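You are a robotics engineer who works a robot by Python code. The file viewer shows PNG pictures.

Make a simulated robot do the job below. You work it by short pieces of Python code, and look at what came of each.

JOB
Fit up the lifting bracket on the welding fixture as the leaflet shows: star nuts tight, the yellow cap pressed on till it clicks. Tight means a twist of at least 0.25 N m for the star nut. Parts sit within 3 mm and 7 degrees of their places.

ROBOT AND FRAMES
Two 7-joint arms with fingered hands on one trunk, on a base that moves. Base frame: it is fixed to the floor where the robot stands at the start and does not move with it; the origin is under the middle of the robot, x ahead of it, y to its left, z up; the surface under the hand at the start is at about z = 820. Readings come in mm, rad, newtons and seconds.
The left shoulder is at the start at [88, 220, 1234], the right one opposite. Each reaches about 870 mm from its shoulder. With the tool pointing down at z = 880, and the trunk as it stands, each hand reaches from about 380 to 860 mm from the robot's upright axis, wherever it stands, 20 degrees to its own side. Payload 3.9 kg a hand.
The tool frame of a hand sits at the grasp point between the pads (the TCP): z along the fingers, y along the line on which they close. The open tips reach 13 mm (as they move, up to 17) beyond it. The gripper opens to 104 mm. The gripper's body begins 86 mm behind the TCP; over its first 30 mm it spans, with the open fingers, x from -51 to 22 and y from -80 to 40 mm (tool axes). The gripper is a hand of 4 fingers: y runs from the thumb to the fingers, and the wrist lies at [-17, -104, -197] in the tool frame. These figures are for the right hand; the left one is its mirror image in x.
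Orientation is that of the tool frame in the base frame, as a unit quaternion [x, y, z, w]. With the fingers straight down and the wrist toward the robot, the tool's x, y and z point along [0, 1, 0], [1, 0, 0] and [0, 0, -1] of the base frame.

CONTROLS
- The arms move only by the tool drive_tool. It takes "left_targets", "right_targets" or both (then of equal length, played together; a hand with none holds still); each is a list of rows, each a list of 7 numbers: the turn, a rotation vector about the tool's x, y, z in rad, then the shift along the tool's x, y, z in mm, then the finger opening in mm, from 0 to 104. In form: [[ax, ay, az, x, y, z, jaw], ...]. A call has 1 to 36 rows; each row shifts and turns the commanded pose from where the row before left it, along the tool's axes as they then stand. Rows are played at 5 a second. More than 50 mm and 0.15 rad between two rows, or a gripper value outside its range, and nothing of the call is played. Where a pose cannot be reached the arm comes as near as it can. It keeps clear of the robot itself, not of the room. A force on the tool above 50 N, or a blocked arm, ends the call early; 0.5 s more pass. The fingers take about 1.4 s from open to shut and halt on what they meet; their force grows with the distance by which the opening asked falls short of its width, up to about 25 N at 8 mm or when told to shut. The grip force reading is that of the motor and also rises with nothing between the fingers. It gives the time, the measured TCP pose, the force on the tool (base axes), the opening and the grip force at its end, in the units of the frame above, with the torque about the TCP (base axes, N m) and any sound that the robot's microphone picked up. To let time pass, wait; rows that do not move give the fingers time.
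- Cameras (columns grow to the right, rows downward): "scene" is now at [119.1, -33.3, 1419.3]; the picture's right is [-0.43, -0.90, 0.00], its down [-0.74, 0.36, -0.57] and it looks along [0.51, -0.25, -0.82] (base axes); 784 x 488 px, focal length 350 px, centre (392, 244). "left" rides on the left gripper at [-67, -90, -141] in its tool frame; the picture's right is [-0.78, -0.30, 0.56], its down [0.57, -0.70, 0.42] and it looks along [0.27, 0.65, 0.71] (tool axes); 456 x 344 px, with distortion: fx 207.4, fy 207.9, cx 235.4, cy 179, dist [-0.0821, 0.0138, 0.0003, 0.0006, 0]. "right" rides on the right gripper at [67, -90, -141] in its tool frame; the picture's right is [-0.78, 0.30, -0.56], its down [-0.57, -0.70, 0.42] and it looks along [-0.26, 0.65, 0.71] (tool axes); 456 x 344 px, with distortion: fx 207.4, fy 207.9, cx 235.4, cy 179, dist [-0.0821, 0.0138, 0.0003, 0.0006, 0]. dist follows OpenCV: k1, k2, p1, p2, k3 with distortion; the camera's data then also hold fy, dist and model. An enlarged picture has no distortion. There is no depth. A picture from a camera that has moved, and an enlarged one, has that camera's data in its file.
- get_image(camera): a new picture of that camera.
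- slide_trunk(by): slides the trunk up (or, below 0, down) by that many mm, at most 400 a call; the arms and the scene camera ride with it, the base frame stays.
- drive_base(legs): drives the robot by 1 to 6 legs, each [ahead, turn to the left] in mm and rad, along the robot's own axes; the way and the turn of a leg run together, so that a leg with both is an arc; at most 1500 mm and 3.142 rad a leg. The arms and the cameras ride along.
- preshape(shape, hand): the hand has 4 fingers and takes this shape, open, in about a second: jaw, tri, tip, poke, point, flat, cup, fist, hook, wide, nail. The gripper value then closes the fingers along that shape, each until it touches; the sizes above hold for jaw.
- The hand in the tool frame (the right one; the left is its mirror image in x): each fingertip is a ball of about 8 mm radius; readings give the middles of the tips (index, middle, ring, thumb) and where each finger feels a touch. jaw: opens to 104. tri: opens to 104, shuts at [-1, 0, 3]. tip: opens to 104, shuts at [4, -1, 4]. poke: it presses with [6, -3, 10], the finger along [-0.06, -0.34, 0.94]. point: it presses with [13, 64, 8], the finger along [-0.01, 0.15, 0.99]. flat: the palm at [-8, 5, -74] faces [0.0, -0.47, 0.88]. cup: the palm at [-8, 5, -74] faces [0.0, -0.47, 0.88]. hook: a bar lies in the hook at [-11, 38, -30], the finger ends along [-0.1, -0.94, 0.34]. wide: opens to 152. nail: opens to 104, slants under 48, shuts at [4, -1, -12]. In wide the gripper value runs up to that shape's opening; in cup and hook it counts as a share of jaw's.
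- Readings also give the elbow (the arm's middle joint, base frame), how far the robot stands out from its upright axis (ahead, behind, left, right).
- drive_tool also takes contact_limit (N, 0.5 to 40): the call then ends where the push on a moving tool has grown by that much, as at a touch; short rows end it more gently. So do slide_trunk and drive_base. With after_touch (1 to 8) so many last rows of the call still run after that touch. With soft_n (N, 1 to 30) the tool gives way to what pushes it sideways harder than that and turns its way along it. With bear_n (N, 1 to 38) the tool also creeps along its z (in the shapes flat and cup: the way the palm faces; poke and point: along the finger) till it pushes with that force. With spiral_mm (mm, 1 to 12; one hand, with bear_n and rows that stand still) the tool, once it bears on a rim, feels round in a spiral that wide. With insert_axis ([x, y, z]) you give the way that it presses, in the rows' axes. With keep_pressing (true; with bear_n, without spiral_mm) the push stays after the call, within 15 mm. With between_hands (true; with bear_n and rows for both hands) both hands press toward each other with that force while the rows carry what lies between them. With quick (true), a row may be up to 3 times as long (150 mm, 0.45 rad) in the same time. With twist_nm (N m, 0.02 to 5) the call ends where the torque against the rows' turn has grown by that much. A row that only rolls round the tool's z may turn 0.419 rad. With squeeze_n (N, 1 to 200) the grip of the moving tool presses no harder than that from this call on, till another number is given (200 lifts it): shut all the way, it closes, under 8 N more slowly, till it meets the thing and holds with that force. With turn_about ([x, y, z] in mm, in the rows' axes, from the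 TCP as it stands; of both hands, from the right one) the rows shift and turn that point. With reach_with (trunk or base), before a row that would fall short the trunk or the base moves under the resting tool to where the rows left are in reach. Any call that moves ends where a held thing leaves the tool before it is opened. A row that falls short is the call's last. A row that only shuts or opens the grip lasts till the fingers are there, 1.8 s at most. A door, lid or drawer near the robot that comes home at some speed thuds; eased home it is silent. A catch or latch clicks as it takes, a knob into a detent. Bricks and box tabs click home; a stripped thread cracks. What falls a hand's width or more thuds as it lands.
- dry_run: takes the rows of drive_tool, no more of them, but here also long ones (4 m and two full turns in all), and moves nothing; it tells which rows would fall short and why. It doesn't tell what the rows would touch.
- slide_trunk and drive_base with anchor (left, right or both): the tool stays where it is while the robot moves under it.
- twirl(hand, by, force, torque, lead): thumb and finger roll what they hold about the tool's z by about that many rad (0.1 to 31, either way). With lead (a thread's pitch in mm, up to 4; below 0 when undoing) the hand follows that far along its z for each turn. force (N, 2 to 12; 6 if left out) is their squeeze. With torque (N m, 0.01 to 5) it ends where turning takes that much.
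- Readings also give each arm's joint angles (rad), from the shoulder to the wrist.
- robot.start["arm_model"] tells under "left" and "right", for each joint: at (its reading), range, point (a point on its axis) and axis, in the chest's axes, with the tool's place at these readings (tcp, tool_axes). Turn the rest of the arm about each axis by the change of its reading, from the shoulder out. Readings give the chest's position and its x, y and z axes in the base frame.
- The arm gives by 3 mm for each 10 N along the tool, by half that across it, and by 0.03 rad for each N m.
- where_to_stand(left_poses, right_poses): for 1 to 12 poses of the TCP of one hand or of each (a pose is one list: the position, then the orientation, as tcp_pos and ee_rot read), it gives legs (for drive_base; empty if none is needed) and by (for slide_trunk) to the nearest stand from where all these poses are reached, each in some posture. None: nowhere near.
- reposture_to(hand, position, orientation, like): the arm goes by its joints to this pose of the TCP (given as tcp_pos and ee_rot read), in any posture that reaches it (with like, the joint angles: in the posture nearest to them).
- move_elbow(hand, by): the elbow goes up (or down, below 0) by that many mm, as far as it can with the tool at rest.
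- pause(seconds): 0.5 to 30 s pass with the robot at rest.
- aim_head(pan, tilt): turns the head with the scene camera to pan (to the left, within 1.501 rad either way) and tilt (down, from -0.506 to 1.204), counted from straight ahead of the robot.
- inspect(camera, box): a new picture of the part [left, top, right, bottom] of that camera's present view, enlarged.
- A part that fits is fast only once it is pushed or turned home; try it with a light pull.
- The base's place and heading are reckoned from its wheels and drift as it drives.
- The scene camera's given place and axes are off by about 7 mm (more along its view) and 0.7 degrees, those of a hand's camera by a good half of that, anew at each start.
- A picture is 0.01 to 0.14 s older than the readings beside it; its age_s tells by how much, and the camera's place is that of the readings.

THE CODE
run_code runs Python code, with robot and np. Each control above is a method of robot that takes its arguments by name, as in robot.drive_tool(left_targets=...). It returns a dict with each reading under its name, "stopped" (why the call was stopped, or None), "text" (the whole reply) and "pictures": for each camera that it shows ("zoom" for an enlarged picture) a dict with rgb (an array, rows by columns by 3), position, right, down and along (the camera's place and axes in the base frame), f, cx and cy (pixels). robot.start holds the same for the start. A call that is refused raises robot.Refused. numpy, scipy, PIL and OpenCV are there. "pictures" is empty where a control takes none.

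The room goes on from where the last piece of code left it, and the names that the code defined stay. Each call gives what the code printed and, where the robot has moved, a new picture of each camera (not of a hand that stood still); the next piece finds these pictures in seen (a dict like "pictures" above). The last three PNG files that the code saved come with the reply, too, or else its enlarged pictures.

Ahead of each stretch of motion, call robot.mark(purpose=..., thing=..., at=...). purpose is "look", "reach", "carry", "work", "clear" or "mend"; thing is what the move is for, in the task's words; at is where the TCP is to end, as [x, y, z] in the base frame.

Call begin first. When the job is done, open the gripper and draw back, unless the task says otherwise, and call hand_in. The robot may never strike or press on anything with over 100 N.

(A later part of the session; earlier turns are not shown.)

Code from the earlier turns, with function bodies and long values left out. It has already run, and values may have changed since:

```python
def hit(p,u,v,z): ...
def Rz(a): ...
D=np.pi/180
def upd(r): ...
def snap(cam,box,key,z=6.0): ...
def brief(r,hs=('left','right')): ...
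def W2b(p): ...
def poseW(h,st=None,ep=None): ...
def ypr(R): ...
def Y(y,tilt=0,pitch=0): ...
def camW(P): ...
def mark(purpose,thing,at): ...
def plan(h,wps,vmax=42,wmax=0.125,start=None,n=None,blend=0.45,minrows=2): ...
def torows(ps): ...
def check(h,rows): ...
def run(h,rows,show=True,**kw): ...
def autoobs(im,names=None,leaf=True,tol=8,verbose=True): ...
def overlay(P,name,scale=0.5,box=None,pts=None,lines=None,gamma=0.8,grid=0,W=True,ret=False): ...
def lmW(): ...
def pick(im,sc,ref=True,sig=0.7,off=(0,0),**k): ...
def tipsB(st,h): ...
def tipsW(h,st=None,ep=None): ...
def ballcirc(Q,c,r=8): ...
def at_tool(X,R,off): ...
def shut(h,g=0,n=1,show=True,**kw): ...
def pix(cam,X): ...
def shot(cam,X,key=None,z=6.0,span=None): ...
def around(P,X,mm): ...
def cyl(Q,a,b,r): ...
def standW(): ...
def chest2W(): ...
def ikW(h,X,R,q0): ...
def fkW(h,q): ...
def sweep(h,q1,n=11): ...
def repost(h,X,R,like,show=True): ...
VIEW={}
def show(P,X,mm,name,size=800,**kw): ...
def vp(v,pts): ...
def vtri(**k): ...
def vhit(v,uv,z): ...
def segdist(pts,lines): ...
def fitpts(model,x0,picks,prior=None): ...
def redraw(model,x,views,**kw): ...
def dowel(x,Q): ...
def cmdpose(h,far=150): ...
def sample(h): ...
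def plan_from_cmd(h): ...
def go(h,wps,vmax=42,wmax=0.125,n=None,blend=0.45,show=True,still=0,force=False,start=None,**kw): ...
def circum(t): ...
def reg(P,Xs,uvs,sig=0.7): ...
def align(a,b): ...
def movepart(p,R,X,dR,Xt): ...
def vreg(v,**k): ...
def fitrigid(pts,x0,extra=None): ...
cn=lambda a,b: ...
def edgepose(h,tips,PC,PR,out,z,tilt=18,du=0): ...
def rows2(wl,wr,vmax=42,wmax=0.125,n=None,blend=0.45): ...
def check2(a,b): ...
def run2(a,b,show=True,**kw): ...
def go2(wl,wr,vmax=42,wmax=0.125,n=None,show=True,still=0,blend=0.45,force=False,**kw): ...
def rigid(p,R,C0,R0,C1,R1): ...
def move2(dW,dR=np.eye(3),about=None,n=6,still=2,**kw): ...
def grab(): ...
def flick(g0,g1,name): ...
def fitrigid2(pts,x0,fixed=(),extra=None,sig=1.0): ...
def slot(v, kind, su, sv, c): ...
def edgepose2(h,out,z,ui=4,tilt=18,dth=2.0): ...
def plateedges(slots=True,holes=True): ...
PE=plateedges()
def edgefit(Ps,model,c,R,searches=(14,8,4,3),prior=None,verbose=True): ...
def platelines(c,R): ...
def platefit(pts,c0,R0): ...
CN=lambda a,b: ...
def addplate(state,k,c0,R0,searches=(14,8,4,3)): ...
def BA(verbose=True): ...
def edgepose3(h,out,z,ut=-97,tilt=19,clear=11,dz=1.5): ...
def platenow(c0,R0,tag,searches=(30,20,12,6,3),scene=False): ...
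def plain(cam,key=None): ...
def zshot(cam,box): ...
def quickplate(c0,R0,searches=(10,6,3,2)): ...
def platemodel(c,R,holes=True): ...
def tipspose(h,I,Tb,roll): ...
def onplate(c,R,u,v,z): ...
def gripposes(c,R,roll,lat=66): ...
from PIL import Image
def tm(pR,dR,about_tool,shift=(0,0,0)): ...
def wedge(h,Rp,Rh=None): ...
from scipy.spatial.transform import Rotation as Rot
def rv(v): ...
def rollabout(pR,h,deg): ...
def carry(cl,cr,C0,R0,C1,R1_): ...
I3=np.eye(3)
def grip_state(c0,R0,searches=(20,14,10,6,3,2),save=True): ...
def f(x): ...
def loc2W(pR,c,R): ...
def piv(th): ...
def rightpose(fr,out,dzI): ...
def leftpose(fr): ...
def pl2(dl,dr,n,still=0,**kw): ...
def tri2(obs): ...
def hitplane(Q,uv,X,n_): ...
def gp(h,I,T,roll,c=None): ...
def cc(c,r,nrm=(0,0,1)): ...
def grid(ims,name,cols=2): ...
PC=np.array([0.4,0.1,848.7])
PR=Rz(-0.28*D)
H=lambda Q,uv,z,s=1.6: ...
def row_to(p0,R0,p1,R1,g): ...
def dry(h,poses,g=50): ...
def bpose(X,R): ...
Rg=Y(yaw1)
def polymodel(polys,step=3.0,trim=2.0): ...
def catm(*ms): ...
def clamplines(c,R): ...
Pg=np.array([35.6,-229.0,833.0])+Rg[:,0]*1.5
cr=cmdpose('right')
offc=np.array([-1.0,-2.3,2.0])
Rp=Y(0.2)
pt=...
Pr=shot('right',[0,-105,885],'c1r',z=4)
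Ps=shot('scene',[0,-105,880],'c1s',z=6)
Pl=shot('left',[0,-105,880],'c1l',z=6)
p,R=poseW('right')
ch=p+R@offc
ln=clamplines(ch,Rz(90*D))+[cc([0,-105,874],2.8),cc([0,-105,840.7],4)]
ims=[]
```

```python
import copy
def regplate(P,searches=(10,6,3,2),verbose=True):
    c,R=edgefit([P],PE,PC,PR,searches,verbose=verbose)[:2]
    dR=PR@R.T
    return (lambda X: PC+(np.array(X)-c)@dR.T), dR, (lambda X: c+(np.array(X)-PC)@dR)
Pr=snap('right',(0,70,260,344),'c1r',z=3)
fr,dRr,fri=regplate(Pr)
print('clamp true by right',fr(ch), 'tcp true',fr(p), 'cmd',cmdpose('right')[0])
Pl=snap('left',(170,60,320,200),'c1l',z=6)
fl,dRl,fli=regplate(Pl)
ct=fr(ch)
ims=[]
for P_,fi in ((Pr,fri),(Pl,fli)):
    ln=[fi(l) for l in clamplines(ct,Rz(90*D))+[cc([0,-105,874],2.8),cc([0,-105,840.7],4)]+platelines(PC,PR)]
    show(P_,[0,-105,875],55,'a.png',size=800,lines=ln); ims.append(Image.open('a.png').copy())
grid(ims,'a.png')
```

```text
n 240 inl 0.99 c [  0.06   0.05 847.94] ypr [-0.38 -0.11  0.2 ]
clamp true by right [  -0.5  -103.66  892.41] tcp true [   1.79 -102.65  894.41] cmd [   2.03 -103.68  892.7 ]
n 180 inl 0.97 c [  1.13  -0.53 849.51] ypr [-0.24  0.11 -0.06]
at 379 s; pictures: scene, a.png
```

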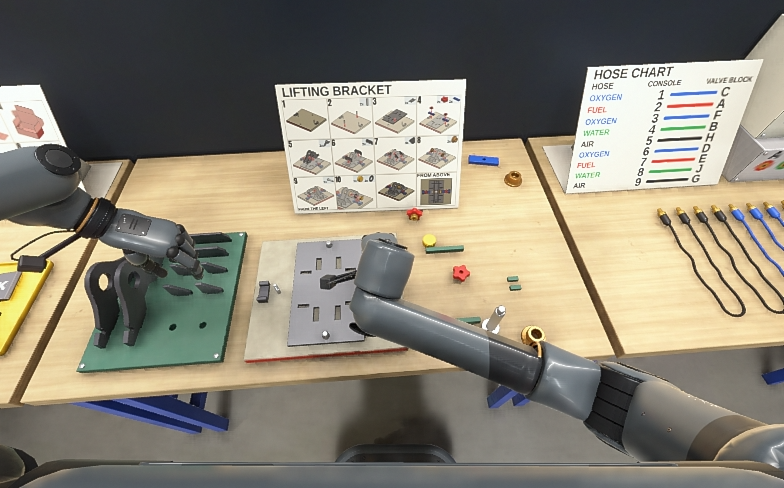

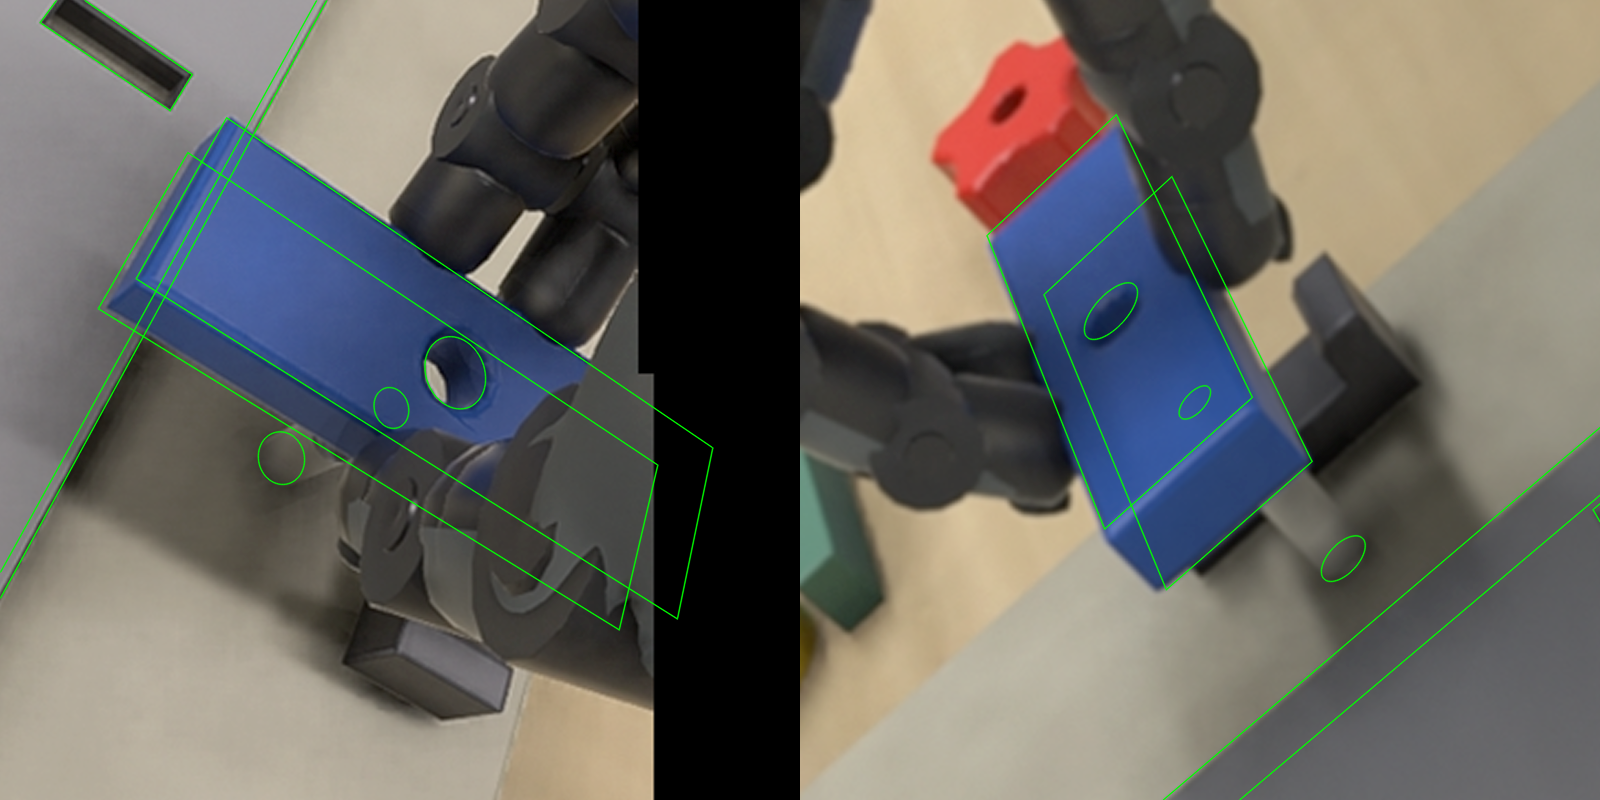

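```python
cr=cmdpose('right')
p1=cr[0]+[0.3,-1.2,-3]; p2=p1+[0,0,-30.5]
mark('carry','blue clamp',p2)
r=go('right',[(p1,cr[1],0),(p2,cr[1],0)],n=9,contact_limit=4)
Pr=snap('right',(0,70,260,344),'c1r',z=3)
fr,dRr,fri=regplate(Pr); p,R=poseW('right'); print('clamp',fr(p+R@offc))
Pl=snap('left',(170,60,320,200),'c1l',z=6); fl,dRl,fli=regplate(Pl)
ims=[]
for P_,fi in ((Pr,fri),(Pl,fli)):
    ln=[fi(l) for l in clamplines(np.array([0,-105,860.7]),Rz(90*D))+[cc([0,-105,874],2.8)]]
    show(P_,[0,-105,860],55,'a.png',size=800,lines=ln); ims.append(Image.open('a.png').copy())
grid(ims,'a.png')
```

```text
t 381.5 stopped: stopped in row 8 (right hand): the force on the tool changed by as much as was asked; the commanded pose now lies on the row's line, as far along as the tool got
right W [   2.46 -103.98  870.2 ] yaw/tilt [ 0.43  0.25 -0.04] F [-1.22  0.39 -2.8 ] T [-0.   -0.02  0.02] gap 20.3 grip 14.0
   tips [[7.9, 15.9, 4.0], [-10.6, 15.1, 3.7], [-29.6, -4.8, -64.0], [0.2, -21.0, 2.9]] q [0.379, 0.309, -1.121, 1.689, -0.131, -1.29, 1.211]
   >> right_touch: [[7.8, 11.3, 4.6], [-9.6, 10.8, 4.0], -, [-0.3, -14.4, 5.3]]
   >> right joints allow a turn about the tool's z of: [0.873, -4.189]
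   >> stopped in row 8 (right hand): the force on the tool changed by as much as was asked; the commanded pose now lies on the row's line, as far along as the tool got
n 236 inl 0.99 c [ -0.77   0.41 848.88] ypr [-0.32 -0.02  0.2 ]
clamp [   1.42 -105.23  868.39]
n 177 inl 0.94 c [  1.05  -0.51 849.6 ] ypr [-0.25  0.1  -0.08]
at 381 s; pictures: scene, right, a.png
```

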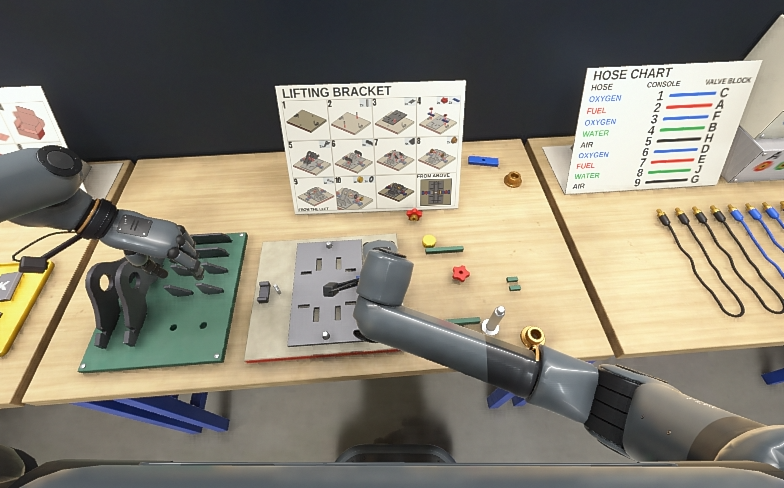

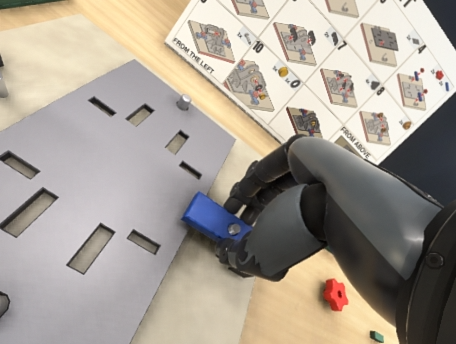

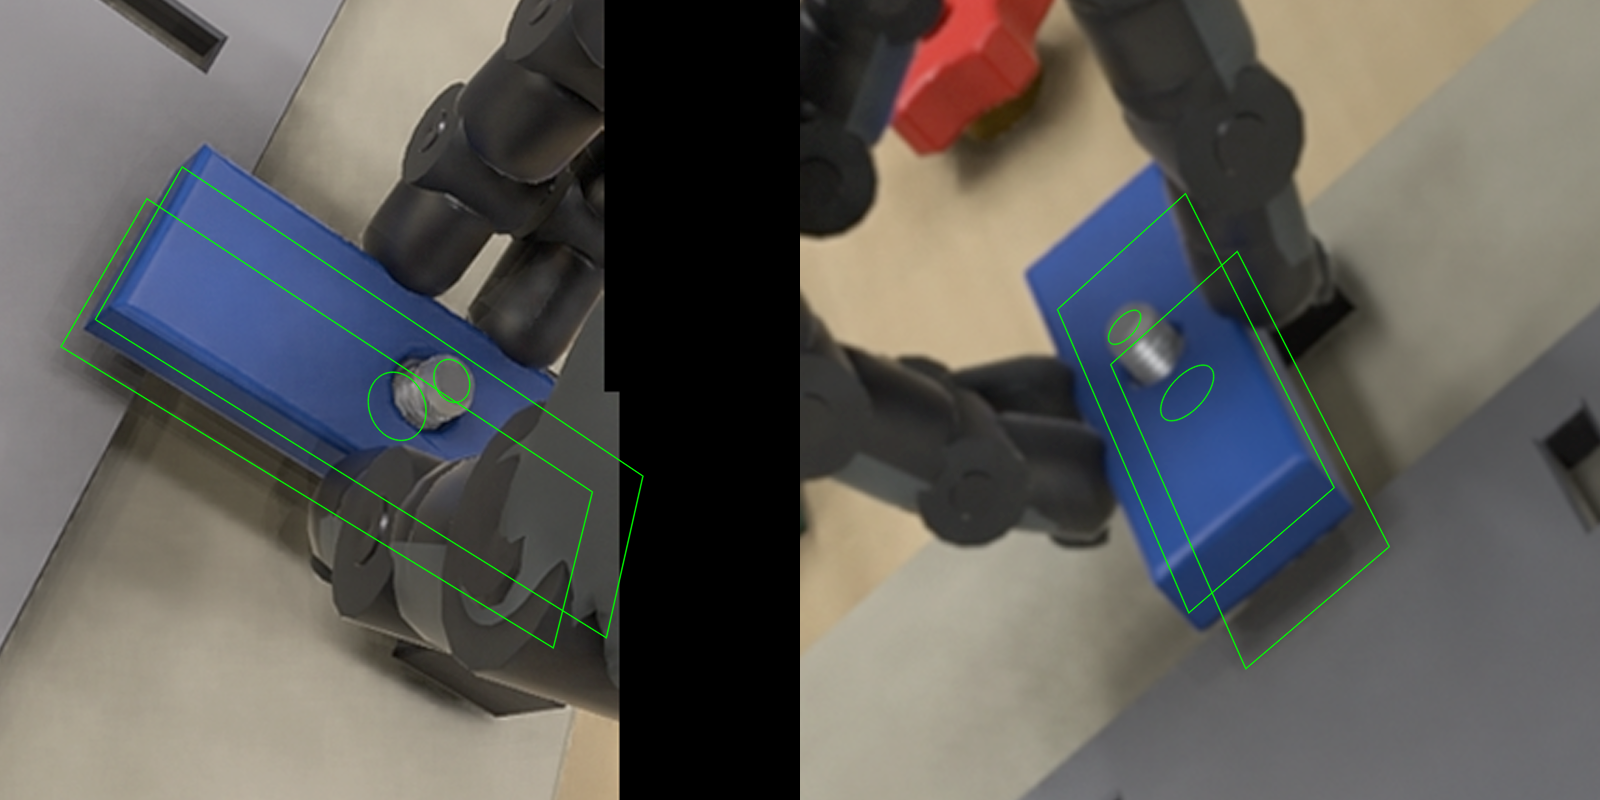

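```python
cr=cmdpose('right'); print(cr[0])
p1=cr[0]+[-1.1,0,-1]; p2=np.array([p1[0],p1[1],859.5])
r=go('right',[(p1,cr[1],0),(p2,cr[1],0)],n=5,contact_limit=7)
Pr=snap('right',(0,70,260,344),'c1r',z=3)
fr,dRr,fri=regplate(Pr); p,R=poseW('right'); print('clamp',fr(p+R@offc))
Pl=snap('left',(170,60,320,200),'c1l',z=6); fl,dRl,fli=regplate(Pl)
ims=[]
for P_,fi in ((Pr,fri),(Pl,fli)):
    ln=[fi(l) for l in clamplines(np.array([0,-105,860.7]),Rz(90*D))+[cc([0,-105,874],2.8)]]
    show(P_,[0,-105,860],55,'a.png',size=800,lines=ln); ims.append(Image.open('a.png').copy())
grid(ims,'a.png')
```

```text
[   2.71 -105.14  870.52]
t 382.8 stopped: None
right W [   1.48 -103.93  862.7 ] yaw/tilt [ 0.43  0.25 -0.04] F [-1.35  1.31  3.5 ] T [-0.02  0.08  0.02] gap 20.6 grip 14.4
   tips [[8.2, 17.5, 4.7], [-10.6, 15.1, 3.7], [-29.6, -4.8, -64.0], [0.2, -21.0, 2.9]] q [0.372, 0.307, -1.124, 1.669, -0.138, -1.267, 1.218]
   >> right_touch: [[8.2, 10.1, 3.8], [-10.9, 11.2, 3.7], -, [-0.4, -15.1, 4.1]]
   >> right joints allow a turn about the tool's z of: [0.873, -4.189]
n 226 inl 1.00 c [  1.62  -0.05 848.46] ypr [-0.25 -0.1   0.13]
clamp [  -2.07 -104.76  861.18]
n 171 inl 0.95 c [  1.13  -0.39 849.35] ypr [-0.23  0.12 -0.1 ]
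at 383 s; pictures: scene, right, a.png
```

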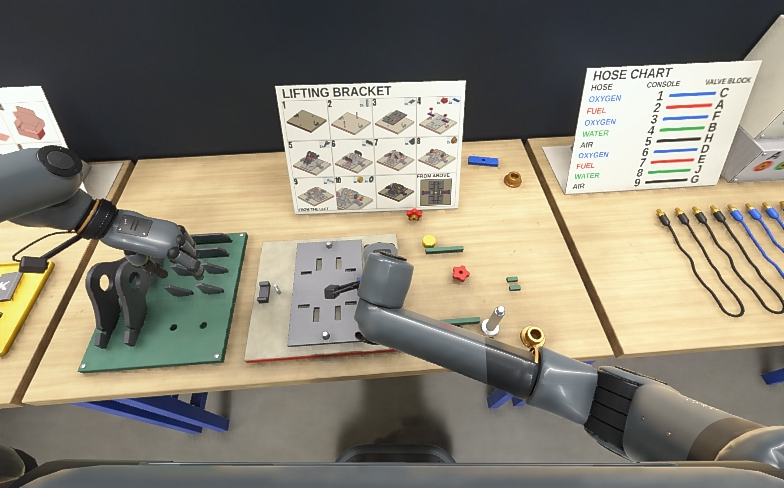

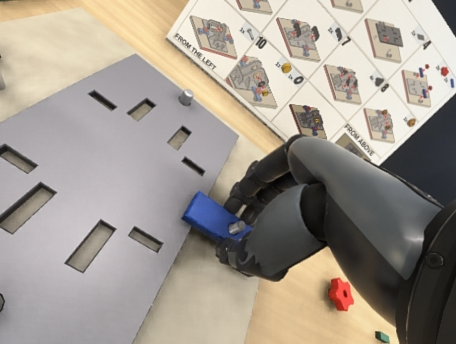

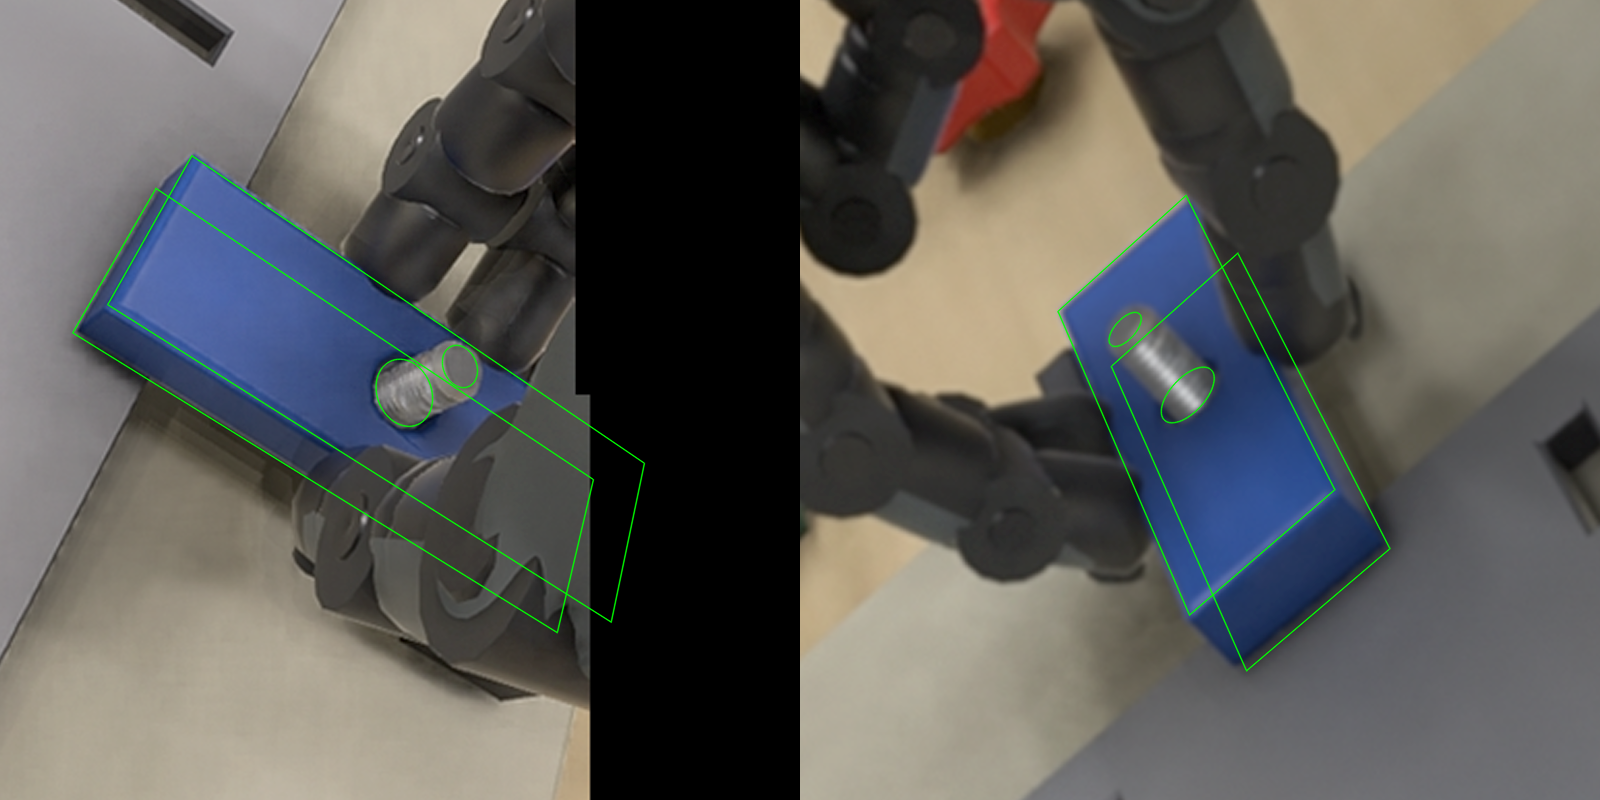

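```python
cr=cmdpose('right')
mark('clear','blue clamp',cr[0]+[0,0,40])
N1=np.array([20.5,-294.1,840.3]); Rn=Y(31)
pn=at_tool(np.array([N1[0],N1[1],835.3]),Rn,np.array([4,-2,3.8])); print(pn)
r=go('right',[(cr[0]+[0,0,1.5],cr[1],42)],n=2,show=False)
mark('reach','star nut',pn)
r=go('right',[(cr[0]+[0,0,35],cr[1],50),(np.array([10,-220,905.]),Y(20),70),(pn+[0,0,42],Rn,80)],show=False)
r=robot.preshape(shape='tip',hand='right'); upd(r); brief(r,('right',))
CT={'left':[],'right':[]}
def camframe(P):
    Q=camW(P); return np.array(Q['position']),np.array([Q['right'],Q['down'],Q['along']]).T
def logct(h,P):
    o,Rc=camframe(P); p,R=poseW(h); CT[h].append((Rc.T@(p-o),Rc.T@R))
def toolfrom(h,P):
    o,Rc=camframe(P); t=np.mean([c[0] for c in CT[h]],0); R=Rot.from_matrix([c[1] for c in CT[h]]).mean().as_matrix()
    return o+Rc@t,Rc@R
Pr=shot('right',N1,'n1r',z=5); logct('right',Pr)
def starlines(c,R,ph):
    pts=[]
    for k in range(5):
        a=ph*D+k*2*np.pi/5
        for da,rr in ((-0.2,20.2),(0.2,20.2),(0.4,15.5),(0.628,14.2),(0.856,15.5)): pts.append([rr*np.cos(a+da),rr*np.sin(a+da),0])
    pts=np.array(pts+[pts[0]])
    return [c+pts@R.T,cc(c,4.2,R[:,2]),cc(c-20*R[:,2],8,R[:,2])]
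show(Pr,N1,35,'a.png',lines=starlines(N1,I3,41.4))
Pq=shot('right',[0,-105,866],'st',z=6); show(Pq,[0,-105,866],16,'b.png')
```

```text
[  24.27 -296.5   839.1 ]
t 388.7 stopped: None
right W [  25.   -296.31  882.3 ] yaw/tilt [30.77  0.13 -0.34] F [0.77 0.51 0.2 ] T [-0.    0.01  0.03] gap 99.5 grip 0.0
   tips [[11.3, 57.8, 3.4], [-11.4, -3.1, -42.5], [-29.9, -6.6, -54.2], [0.0, -59.8, 0.5]] q [0.37, 0.962, -0.956, 1.918, 0.565, -0.726, 0.475]
at 389 s; pictures: scene, right, a.png, b.png
```

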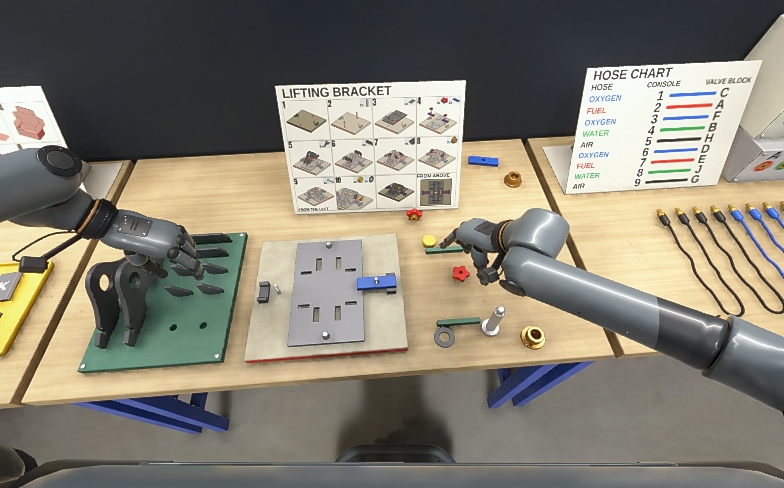

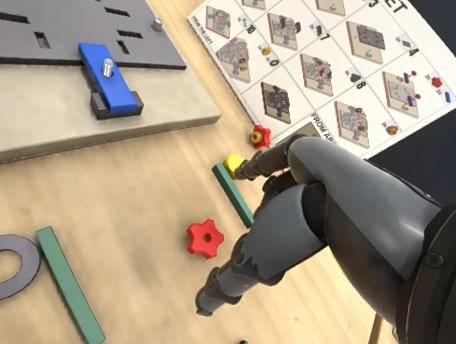

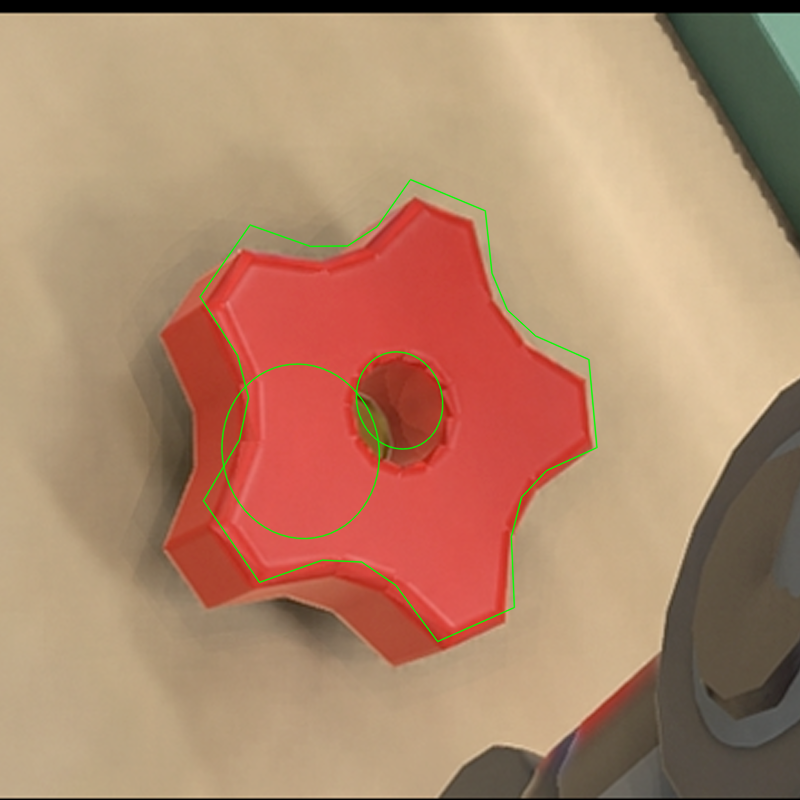

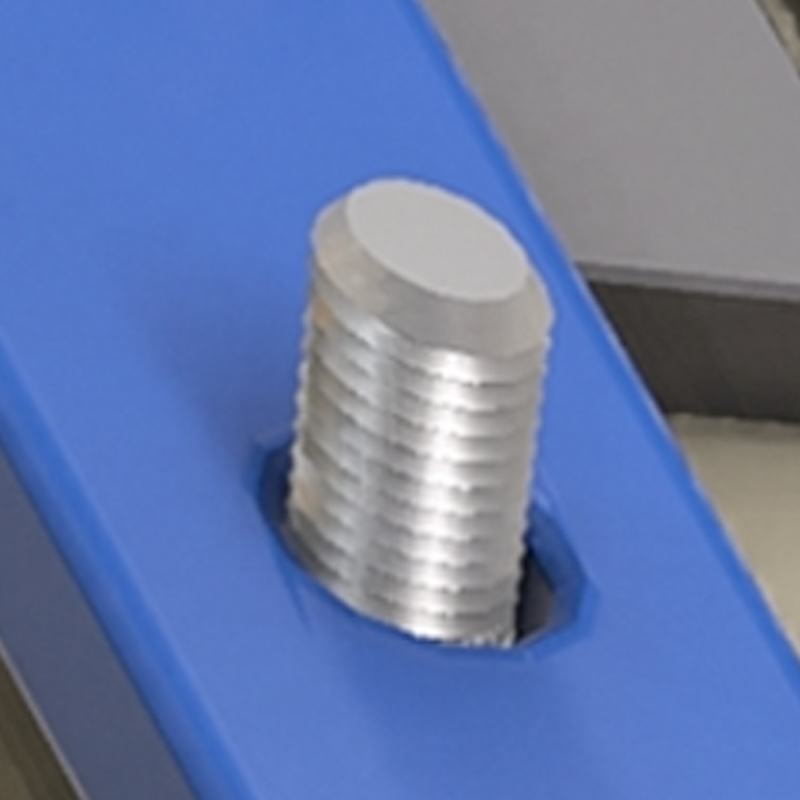

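```python
pn=pn+[-0.6,-0.5,0]
r=go('right',[(pn+[0,0,20],Rn,54),(pn,Rn,52)],n=5,show=False)
r=shut('right',0,n=6,squeeze_n=9)
Pr=shot('right',N1,'n1r',z=5); logct('right',Pr)
show(Pr,N1,35,'a.png',lines=starlines(N1,I3,41.4))
```

```text
t 392.6 stopped: None
right W [  24.43 -297.06  838.1 ] yaw/tilt [30.77 -0.16  0.01] F [-0.07  0.19 -0.2 ] T [-0.01 -0.   -0.03] gap 27.3 grip 8.6
   tips [[9.4, 19.4, 4.1], [-10.8, -2.8, -56.2], [-30.1, -5.7, -62.5], [-1.0, -25.3, 3.5]] q [0.346, 0.887, -0.988, 1.799, 0.508, -0.661, 0.456]
   >> left_mean force: [-0.19, -0.06, -0.04]
   >> right_mean force: [-0.06, -0.02, 0.03]
   >> right_touch: [[7.6, 14.5, 4.0], -, -, [0.7, -19.0, 3.1]]
   >> right joints allow a turn about the tool's z of: [2.793, -3.316]
at 393 s; pictures: scene, right, a.png
```

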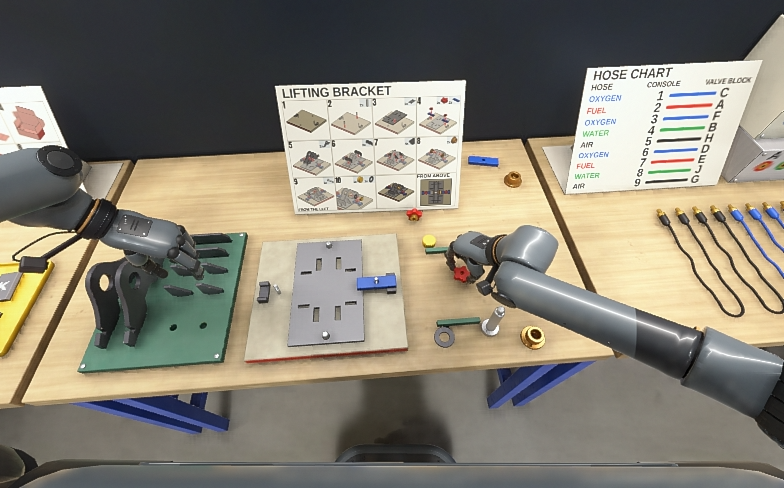

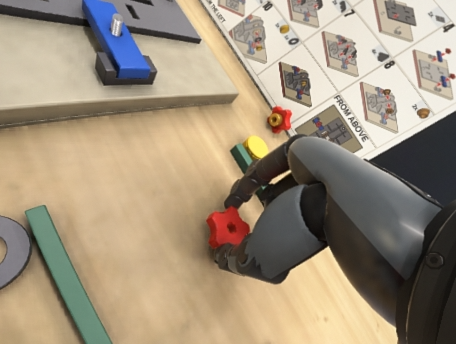

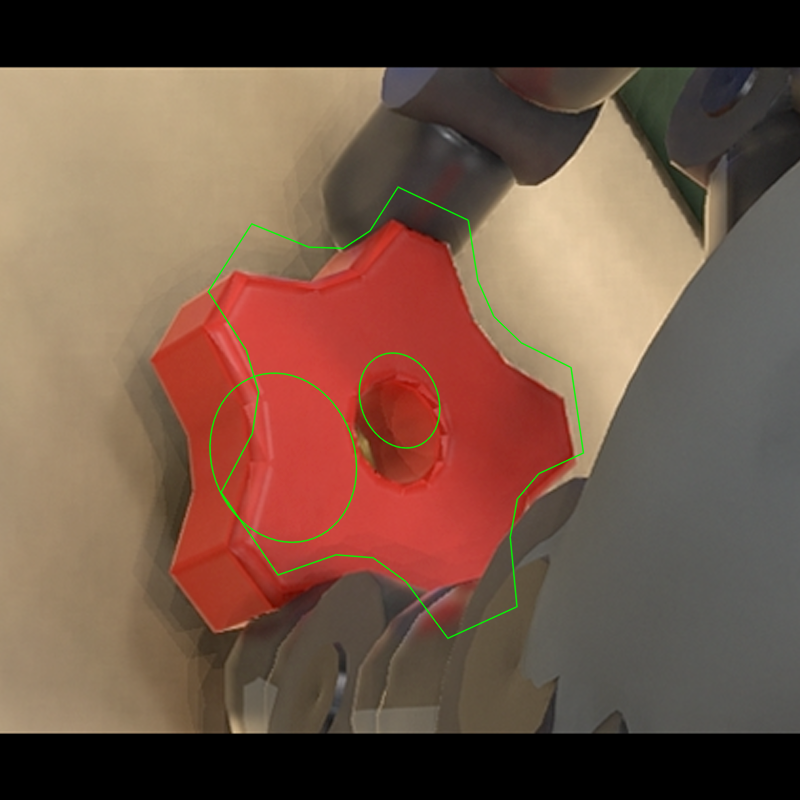

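```python
def vpx(name,uv):
    P,b,sc=VIEW[name]; return camW(P),(b[0]+uv[0]/sc,b[1]+uv[1]/sc)
Q,uv=vpx('a',(401,432)); Xn=hit(Q,*uv,840.3); print(Xn)
o,Rc=camframe(Pr); nut_cam=Rc.T@(Xn-o); nutR_cam=Rc.T@I3
pt_,Rt_=toolfrom('right',Pr); offn=Rt_.T@(Xn-pt_); print(offn)
Rp=Y(45); pt=at_tool(np.array([0,-105,899.]),Rp,offn)
cr=cmdpose('right')
mark('carry','star nut',pt)
r=go('right',[(cr[0]+[0,0,35],cr[1],0),(np.array([12,-200,905.]),Y(38),0),(pt+[0,0,4],Rp,0),(pt,Rp,0)])
Pr=snap('right',(20,60,280,300),'n1r',z=3); logct('right',Pr)
fr,dRr,fri=regplate(Pr); o,Rc=camframe(Pr); Xn=fr(o+Rc@nut_cam); Rn_=dRr@Rc@nutR_cam; print(Xn,Rn_[:,2])
Pl=snap('left',(170,60,320,200),'c1l',z=6); fl,dRl,fli=regplate(Pl); logct('left',Pl)
Ps=snap('scene',(280,230,410,355),'n1s',z=6); fs,dRs,fsi=regplate(Ps)
ims=[]
for P_,fi in ((Pr,fri),(Pl,fli),(Ps,fsi)):
    ln=[fi(l) for l in starlines(Xn,Rn_,41.4)+[cc([0,-105,874],2.8)]]
    show(P_,[0,-105,884],32,'a.png',size=700,lines=ln); ims.append(Image.open('a.png').copy())
grid(ims,'a.png')
```

```text
[  18.85 -296.4   840.3 ]
[ 2.55 -4.51 -1.28]
t 394.6 stopped: None
right W [   5.29 -102.7   900.  ] yaw/tilt [44.62  0.23  0.28] F [ 0.76 -0.03 -0.6 ] T [-0.02 -0.04 -0.05] gap 28.5 grip 8.6
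   tips [[9.4, 19.4, 4.1], [-11.2, -1.6, -57.7], [-30.2, -4.7, -64.7], [1.0, -24.8, 3.8]] q [0.564, 0.574, -1.143, 1.845, 0.463, -0.934, 0.48]
   >> right_touch: [[7.7, 15.6, 3.7], -, -, [2.6, -18.7, 2.5]]
   >> right joints allow a turn about the tool's z of: [1.571, -3.491]
n 259 inl 0.99 c [  1.32   0.07 847.86] ypr [-0.29  0.   -0.  ]
[  -0.51 -103.61  900.38] [ 0.01 -0.01  1.  ]
n 173 inl 0.95 c [  1.18  -0.6  849.5 ] ypr [-0.25  0.13 -0.05]
n 272 inl 0.99 c [  1.25   0.16 848.01] ypr [-0.27 -0.35 -0.13]
at 395 s; pictures: scene, right, a.png
```

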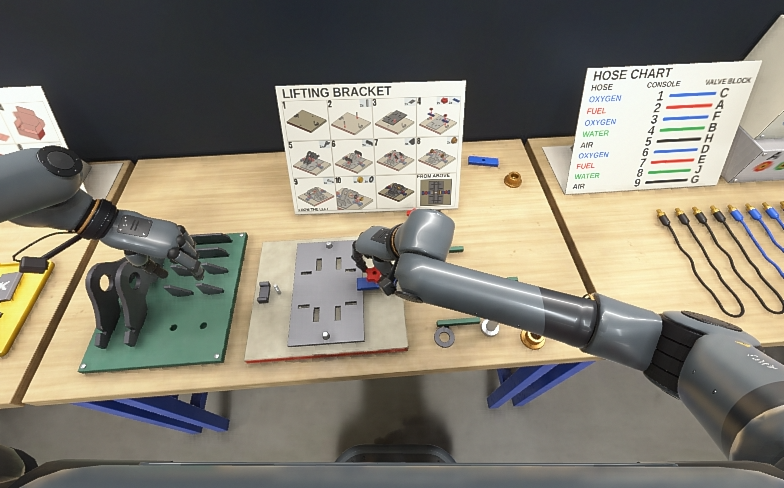

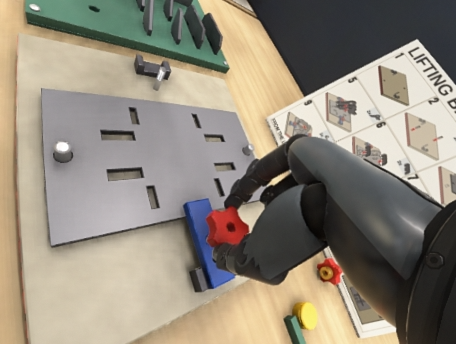

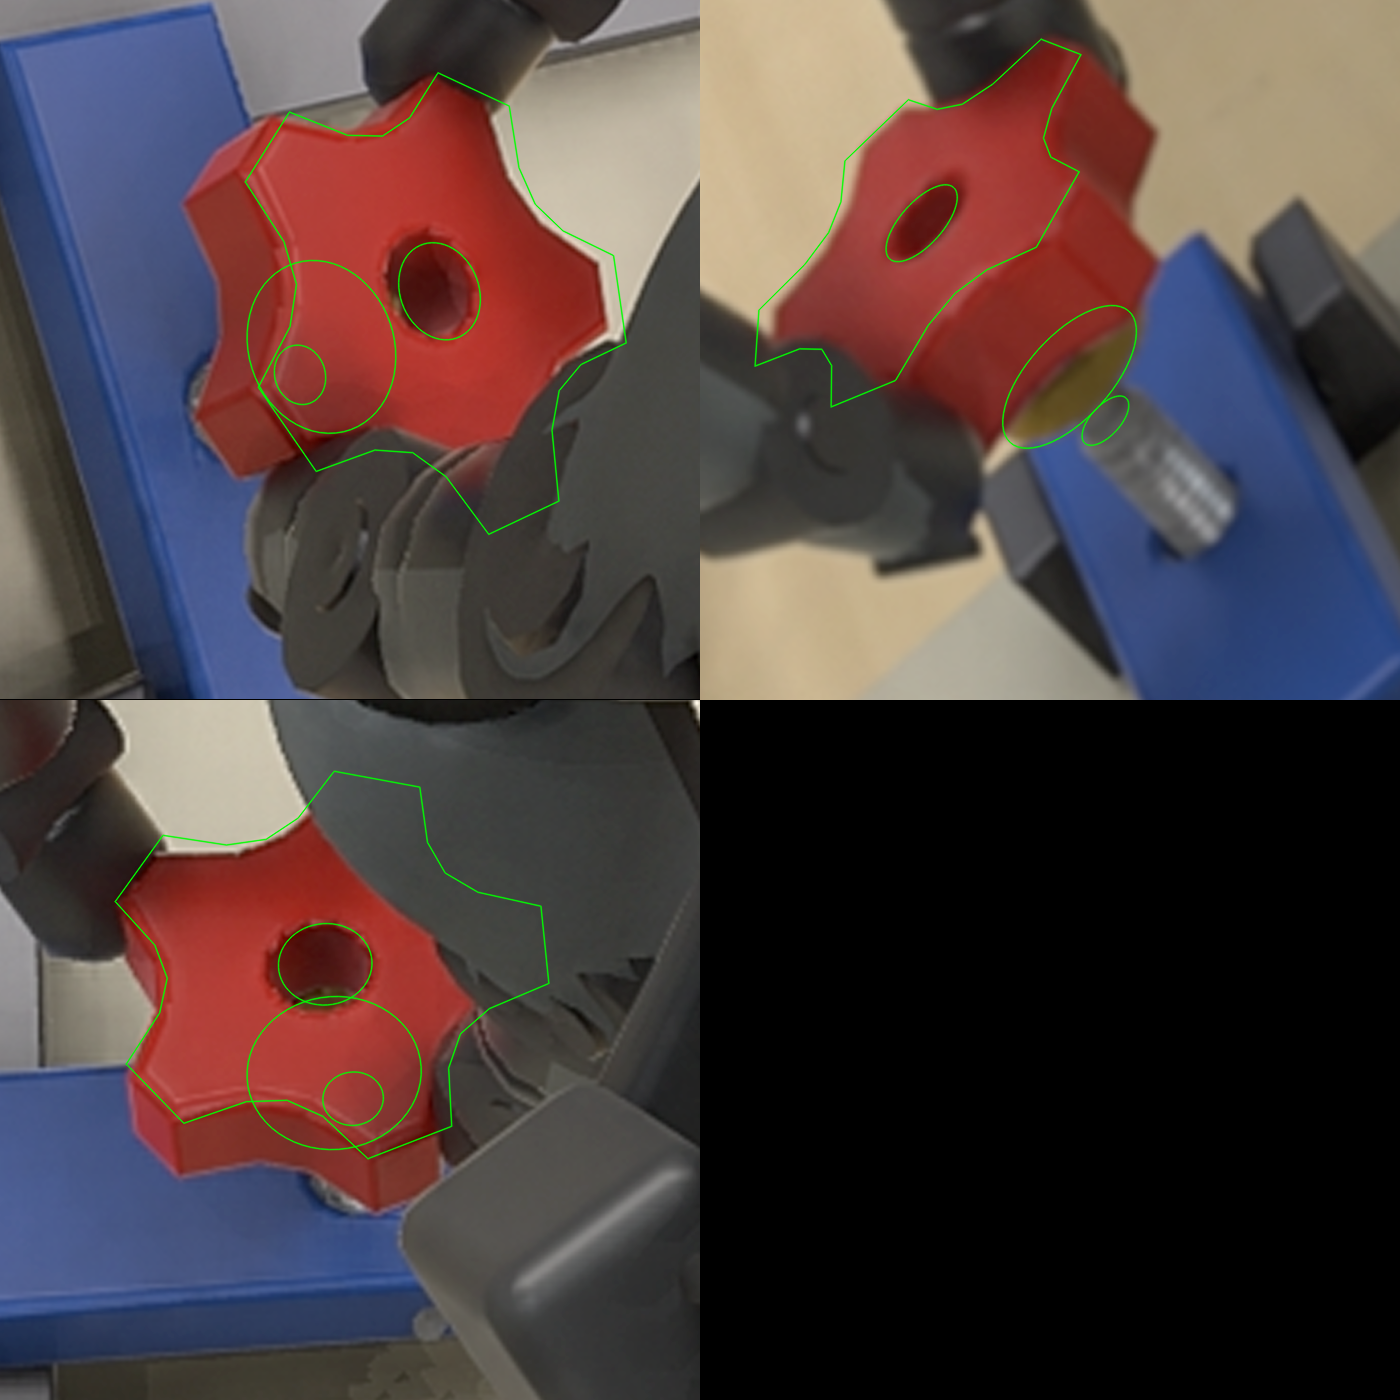

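```python
MV=[]
def multi(views,X,mm,lines=(),size=700,name='a.png',cols=2):
    # views: list of (P,f,fi)
    MV.clear(); ims=[]
    for P_,f,fi in views:
        show(P_,fi(X),mm,'a.png',size=size,lines=[fi(l) for l in lines]); ims.append(Image.open('a.png').copy())
        MV.append((VIEW['a'],f,fi))
    MV.append((size,cols)); grid(ims,name,cols)
def mray(x,y):
    size,cols=MV[-1]; k=int(y//size)*cols+int(x//size); (P_,b,sc),f,fi=MV[k]
    Q=camW(P_); u=b[0]+(x%size)/sc; v=b[1]+(y%size)/sc
    d=np.array(Q['along'])+(u-Q['cx'])/Q['f']*np.array(Q['right'])+(v-Q['cy'])/Q['f']*np.array(Q['down'])
    o=np.array(Q['position']); o2=f(o); d2=f(o+d)-o2
    return o2,d2/np.linalg.norm(d2)
def mtri(*pts):
    A_=np.zeros((3,3)); b_=np.zeros(3); rs=[]
    for x,y in pts:
        o,d=mray(x,y); M=np.eye(3)-np.outer(d,d); A_+=M; b_+=M@o; rs.append((M,o))
    X=np.linalg.solve(A_,b_); return X,np.round([np.linalg.norm(M@(X-o)) for M,o in rs],2)
def mhit(x,y,z=None,n=(0,0,1),X0=None):
    o,d=mray(x,y); n=np.array(n,float); X0=np.array([0,0,z],float) if X0 is None else np.array(X0,float)
    return o+d*((X0-o)@n)/(d@n)
views=[(Pr,fr,fri),(Pl,fl,fli),(Ps,fs,fsi)]
multi(views,np.array([0,-105,884.]),32,starlines(Xn,Rn_,41.4)+[cc([0,-105,874],2.8)])
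print(mtri((430,287),(921,225),(318,966)))
```

```text
(array([  -0.5 , -103.07,  901.06]), array([0.89, 1.03, 0.26]))
at 395 s; pictures: a.png
```

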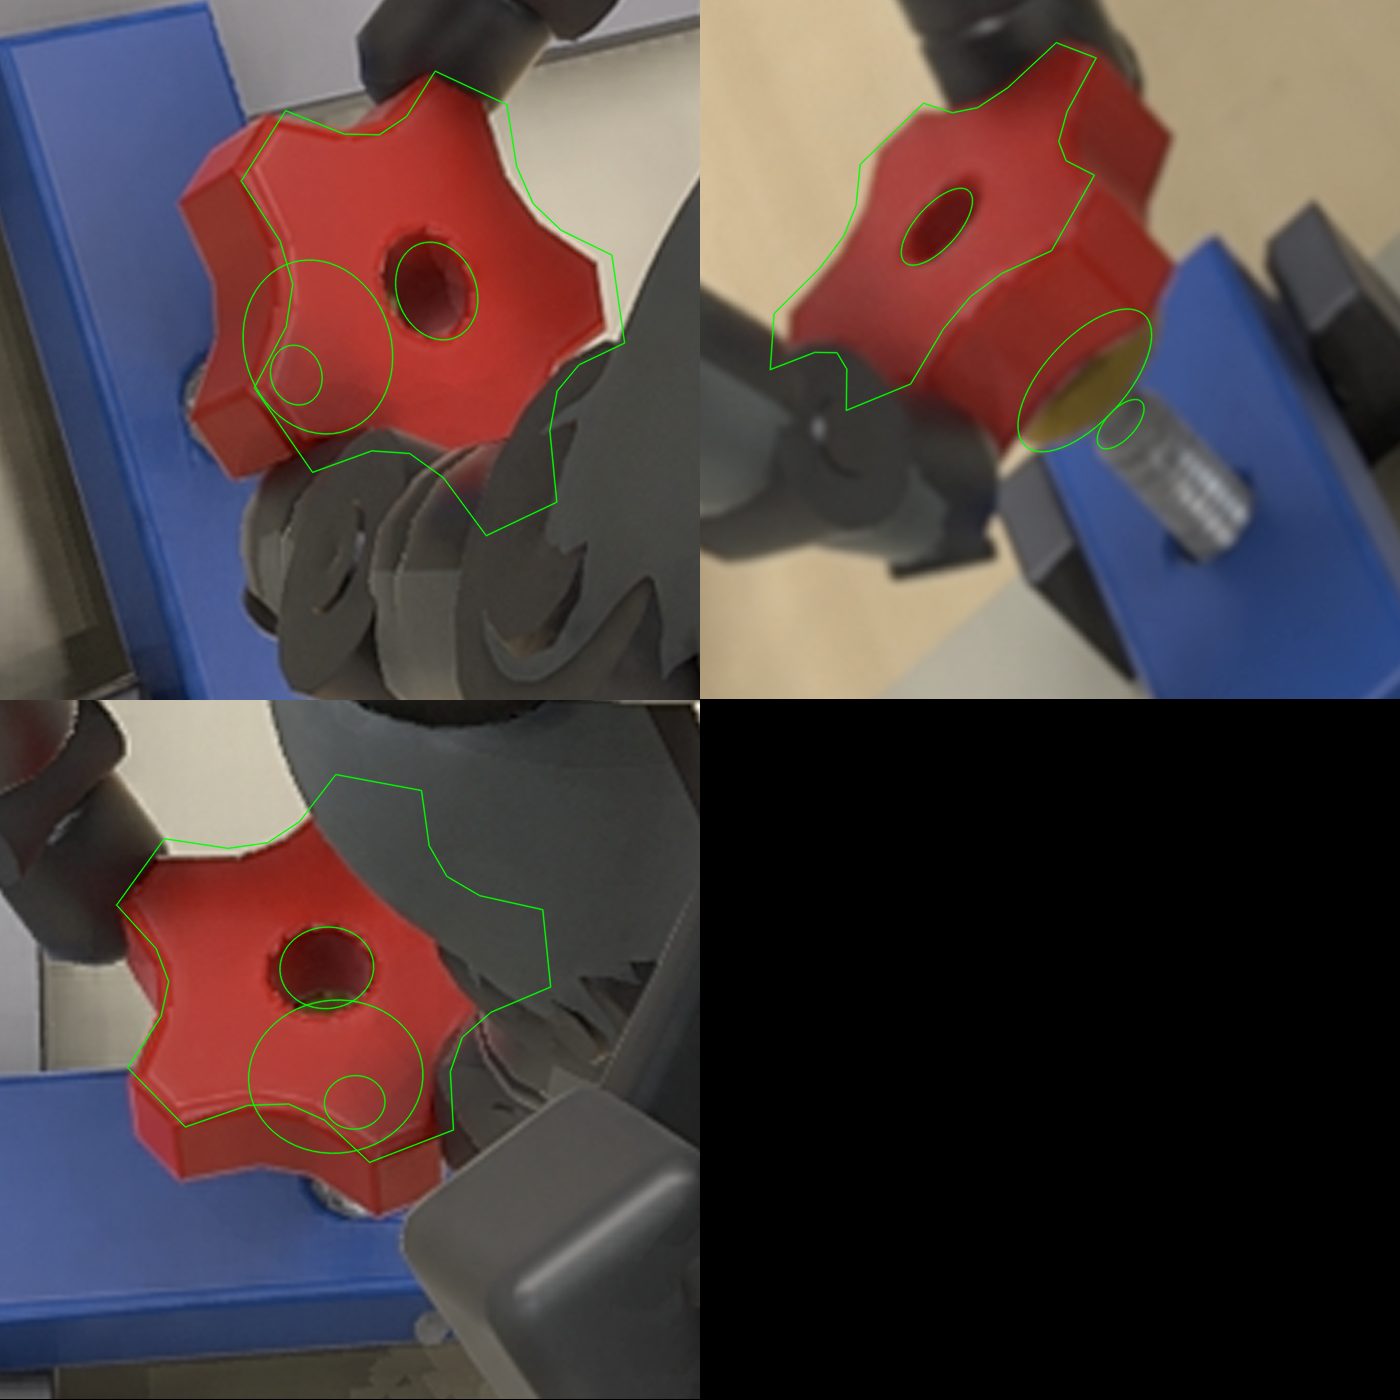

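```python
Xn,e=mtri((427,287),(937,224),(321,970)); print(Xn,e)
cr=cmdpose('right'); print(cr[0])
p1=cr[0]+[-Xn[0],-105-Xn[1],-2.5]; p2=p1+[0,0,-16]
mark('carry','star nut',p2)
r=go('right',[(p1,cr[1],0),(p2,cr[1],0)],n=9,contact_limit=3)
print(cmdpose('right')[0])
def views3(rbox=(20,60,280,300),lbox=(170,60,320,200),sbox=(280,230,410,355)):
    out=[]
    for cam,box,z in (('right',rbox,3),('left',lbox,6),('scene',sbox,6)):
        if box is None: continue
        P_=snap(cam,box,'v_'+cam,z=z)
        if cam!='scene': logct(cam,P_)
        f,dR,fi=regplate(P_); out.append((P_,f,fi))
    return out
views=views3()
multi(views,np.array([0,-105,880.]),32,[cc([0,-105,z],4.2) for z in (894,890)])
```

```text
[  -0.99 -103.1   900.58] [0.45 0.29 0.16]
[   5.12 -103.53  897.7 ]
t 396.7 stopped: stopped in row 8 (right hand): the force on the tool changed by as much as was asked; the commanded pose now lies on the row's line, as far along as the tool got
right W [   5.16 -104.03  883.4 ] yaw/tilt [44.62  0.19  0.13] F [1.06 1.15 0.8 ] T [ 0.03 -0.01 -0.01] gap 27.8 grip 9.2
   tips [[9.4, 19.4, 4.1], [-11.2, -1.6, -57.7], [-30.3, -3.7, -64.8], [0.1, -24.0, 2.8]] q [0.548, 0.564, -1.152, 1.806, 0.447, -0.897, 0.471]
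   >> right_touch: [[7.4, 14.1, 4.5], -, -, [2.0, -18.9, 2.6]]
   >> right joints allow a turn about the tool's z of: [1.571, -3.316]
   >> stopped in row 8 (right hand): the force on the tool changed by as much as was asked; the commanded pose now lies on the row's line, as far along as the tool got
[   5.65 -105.36  883.11]
n 265 inl 0.99 c [  1.26  -0.16 848.22] ypr [-0.29 -0.   -0.09]
n 175 inl 0.97 c [  0.99  -0.53 849.54] ypr [-0.25  0.14 -0.08]
n 272 inl 1.00 c [  0.97   0.24 848.15] ypr [-0.28 -0.35 -0.14]
at 397 s; pictures: scene, right, a.png
```

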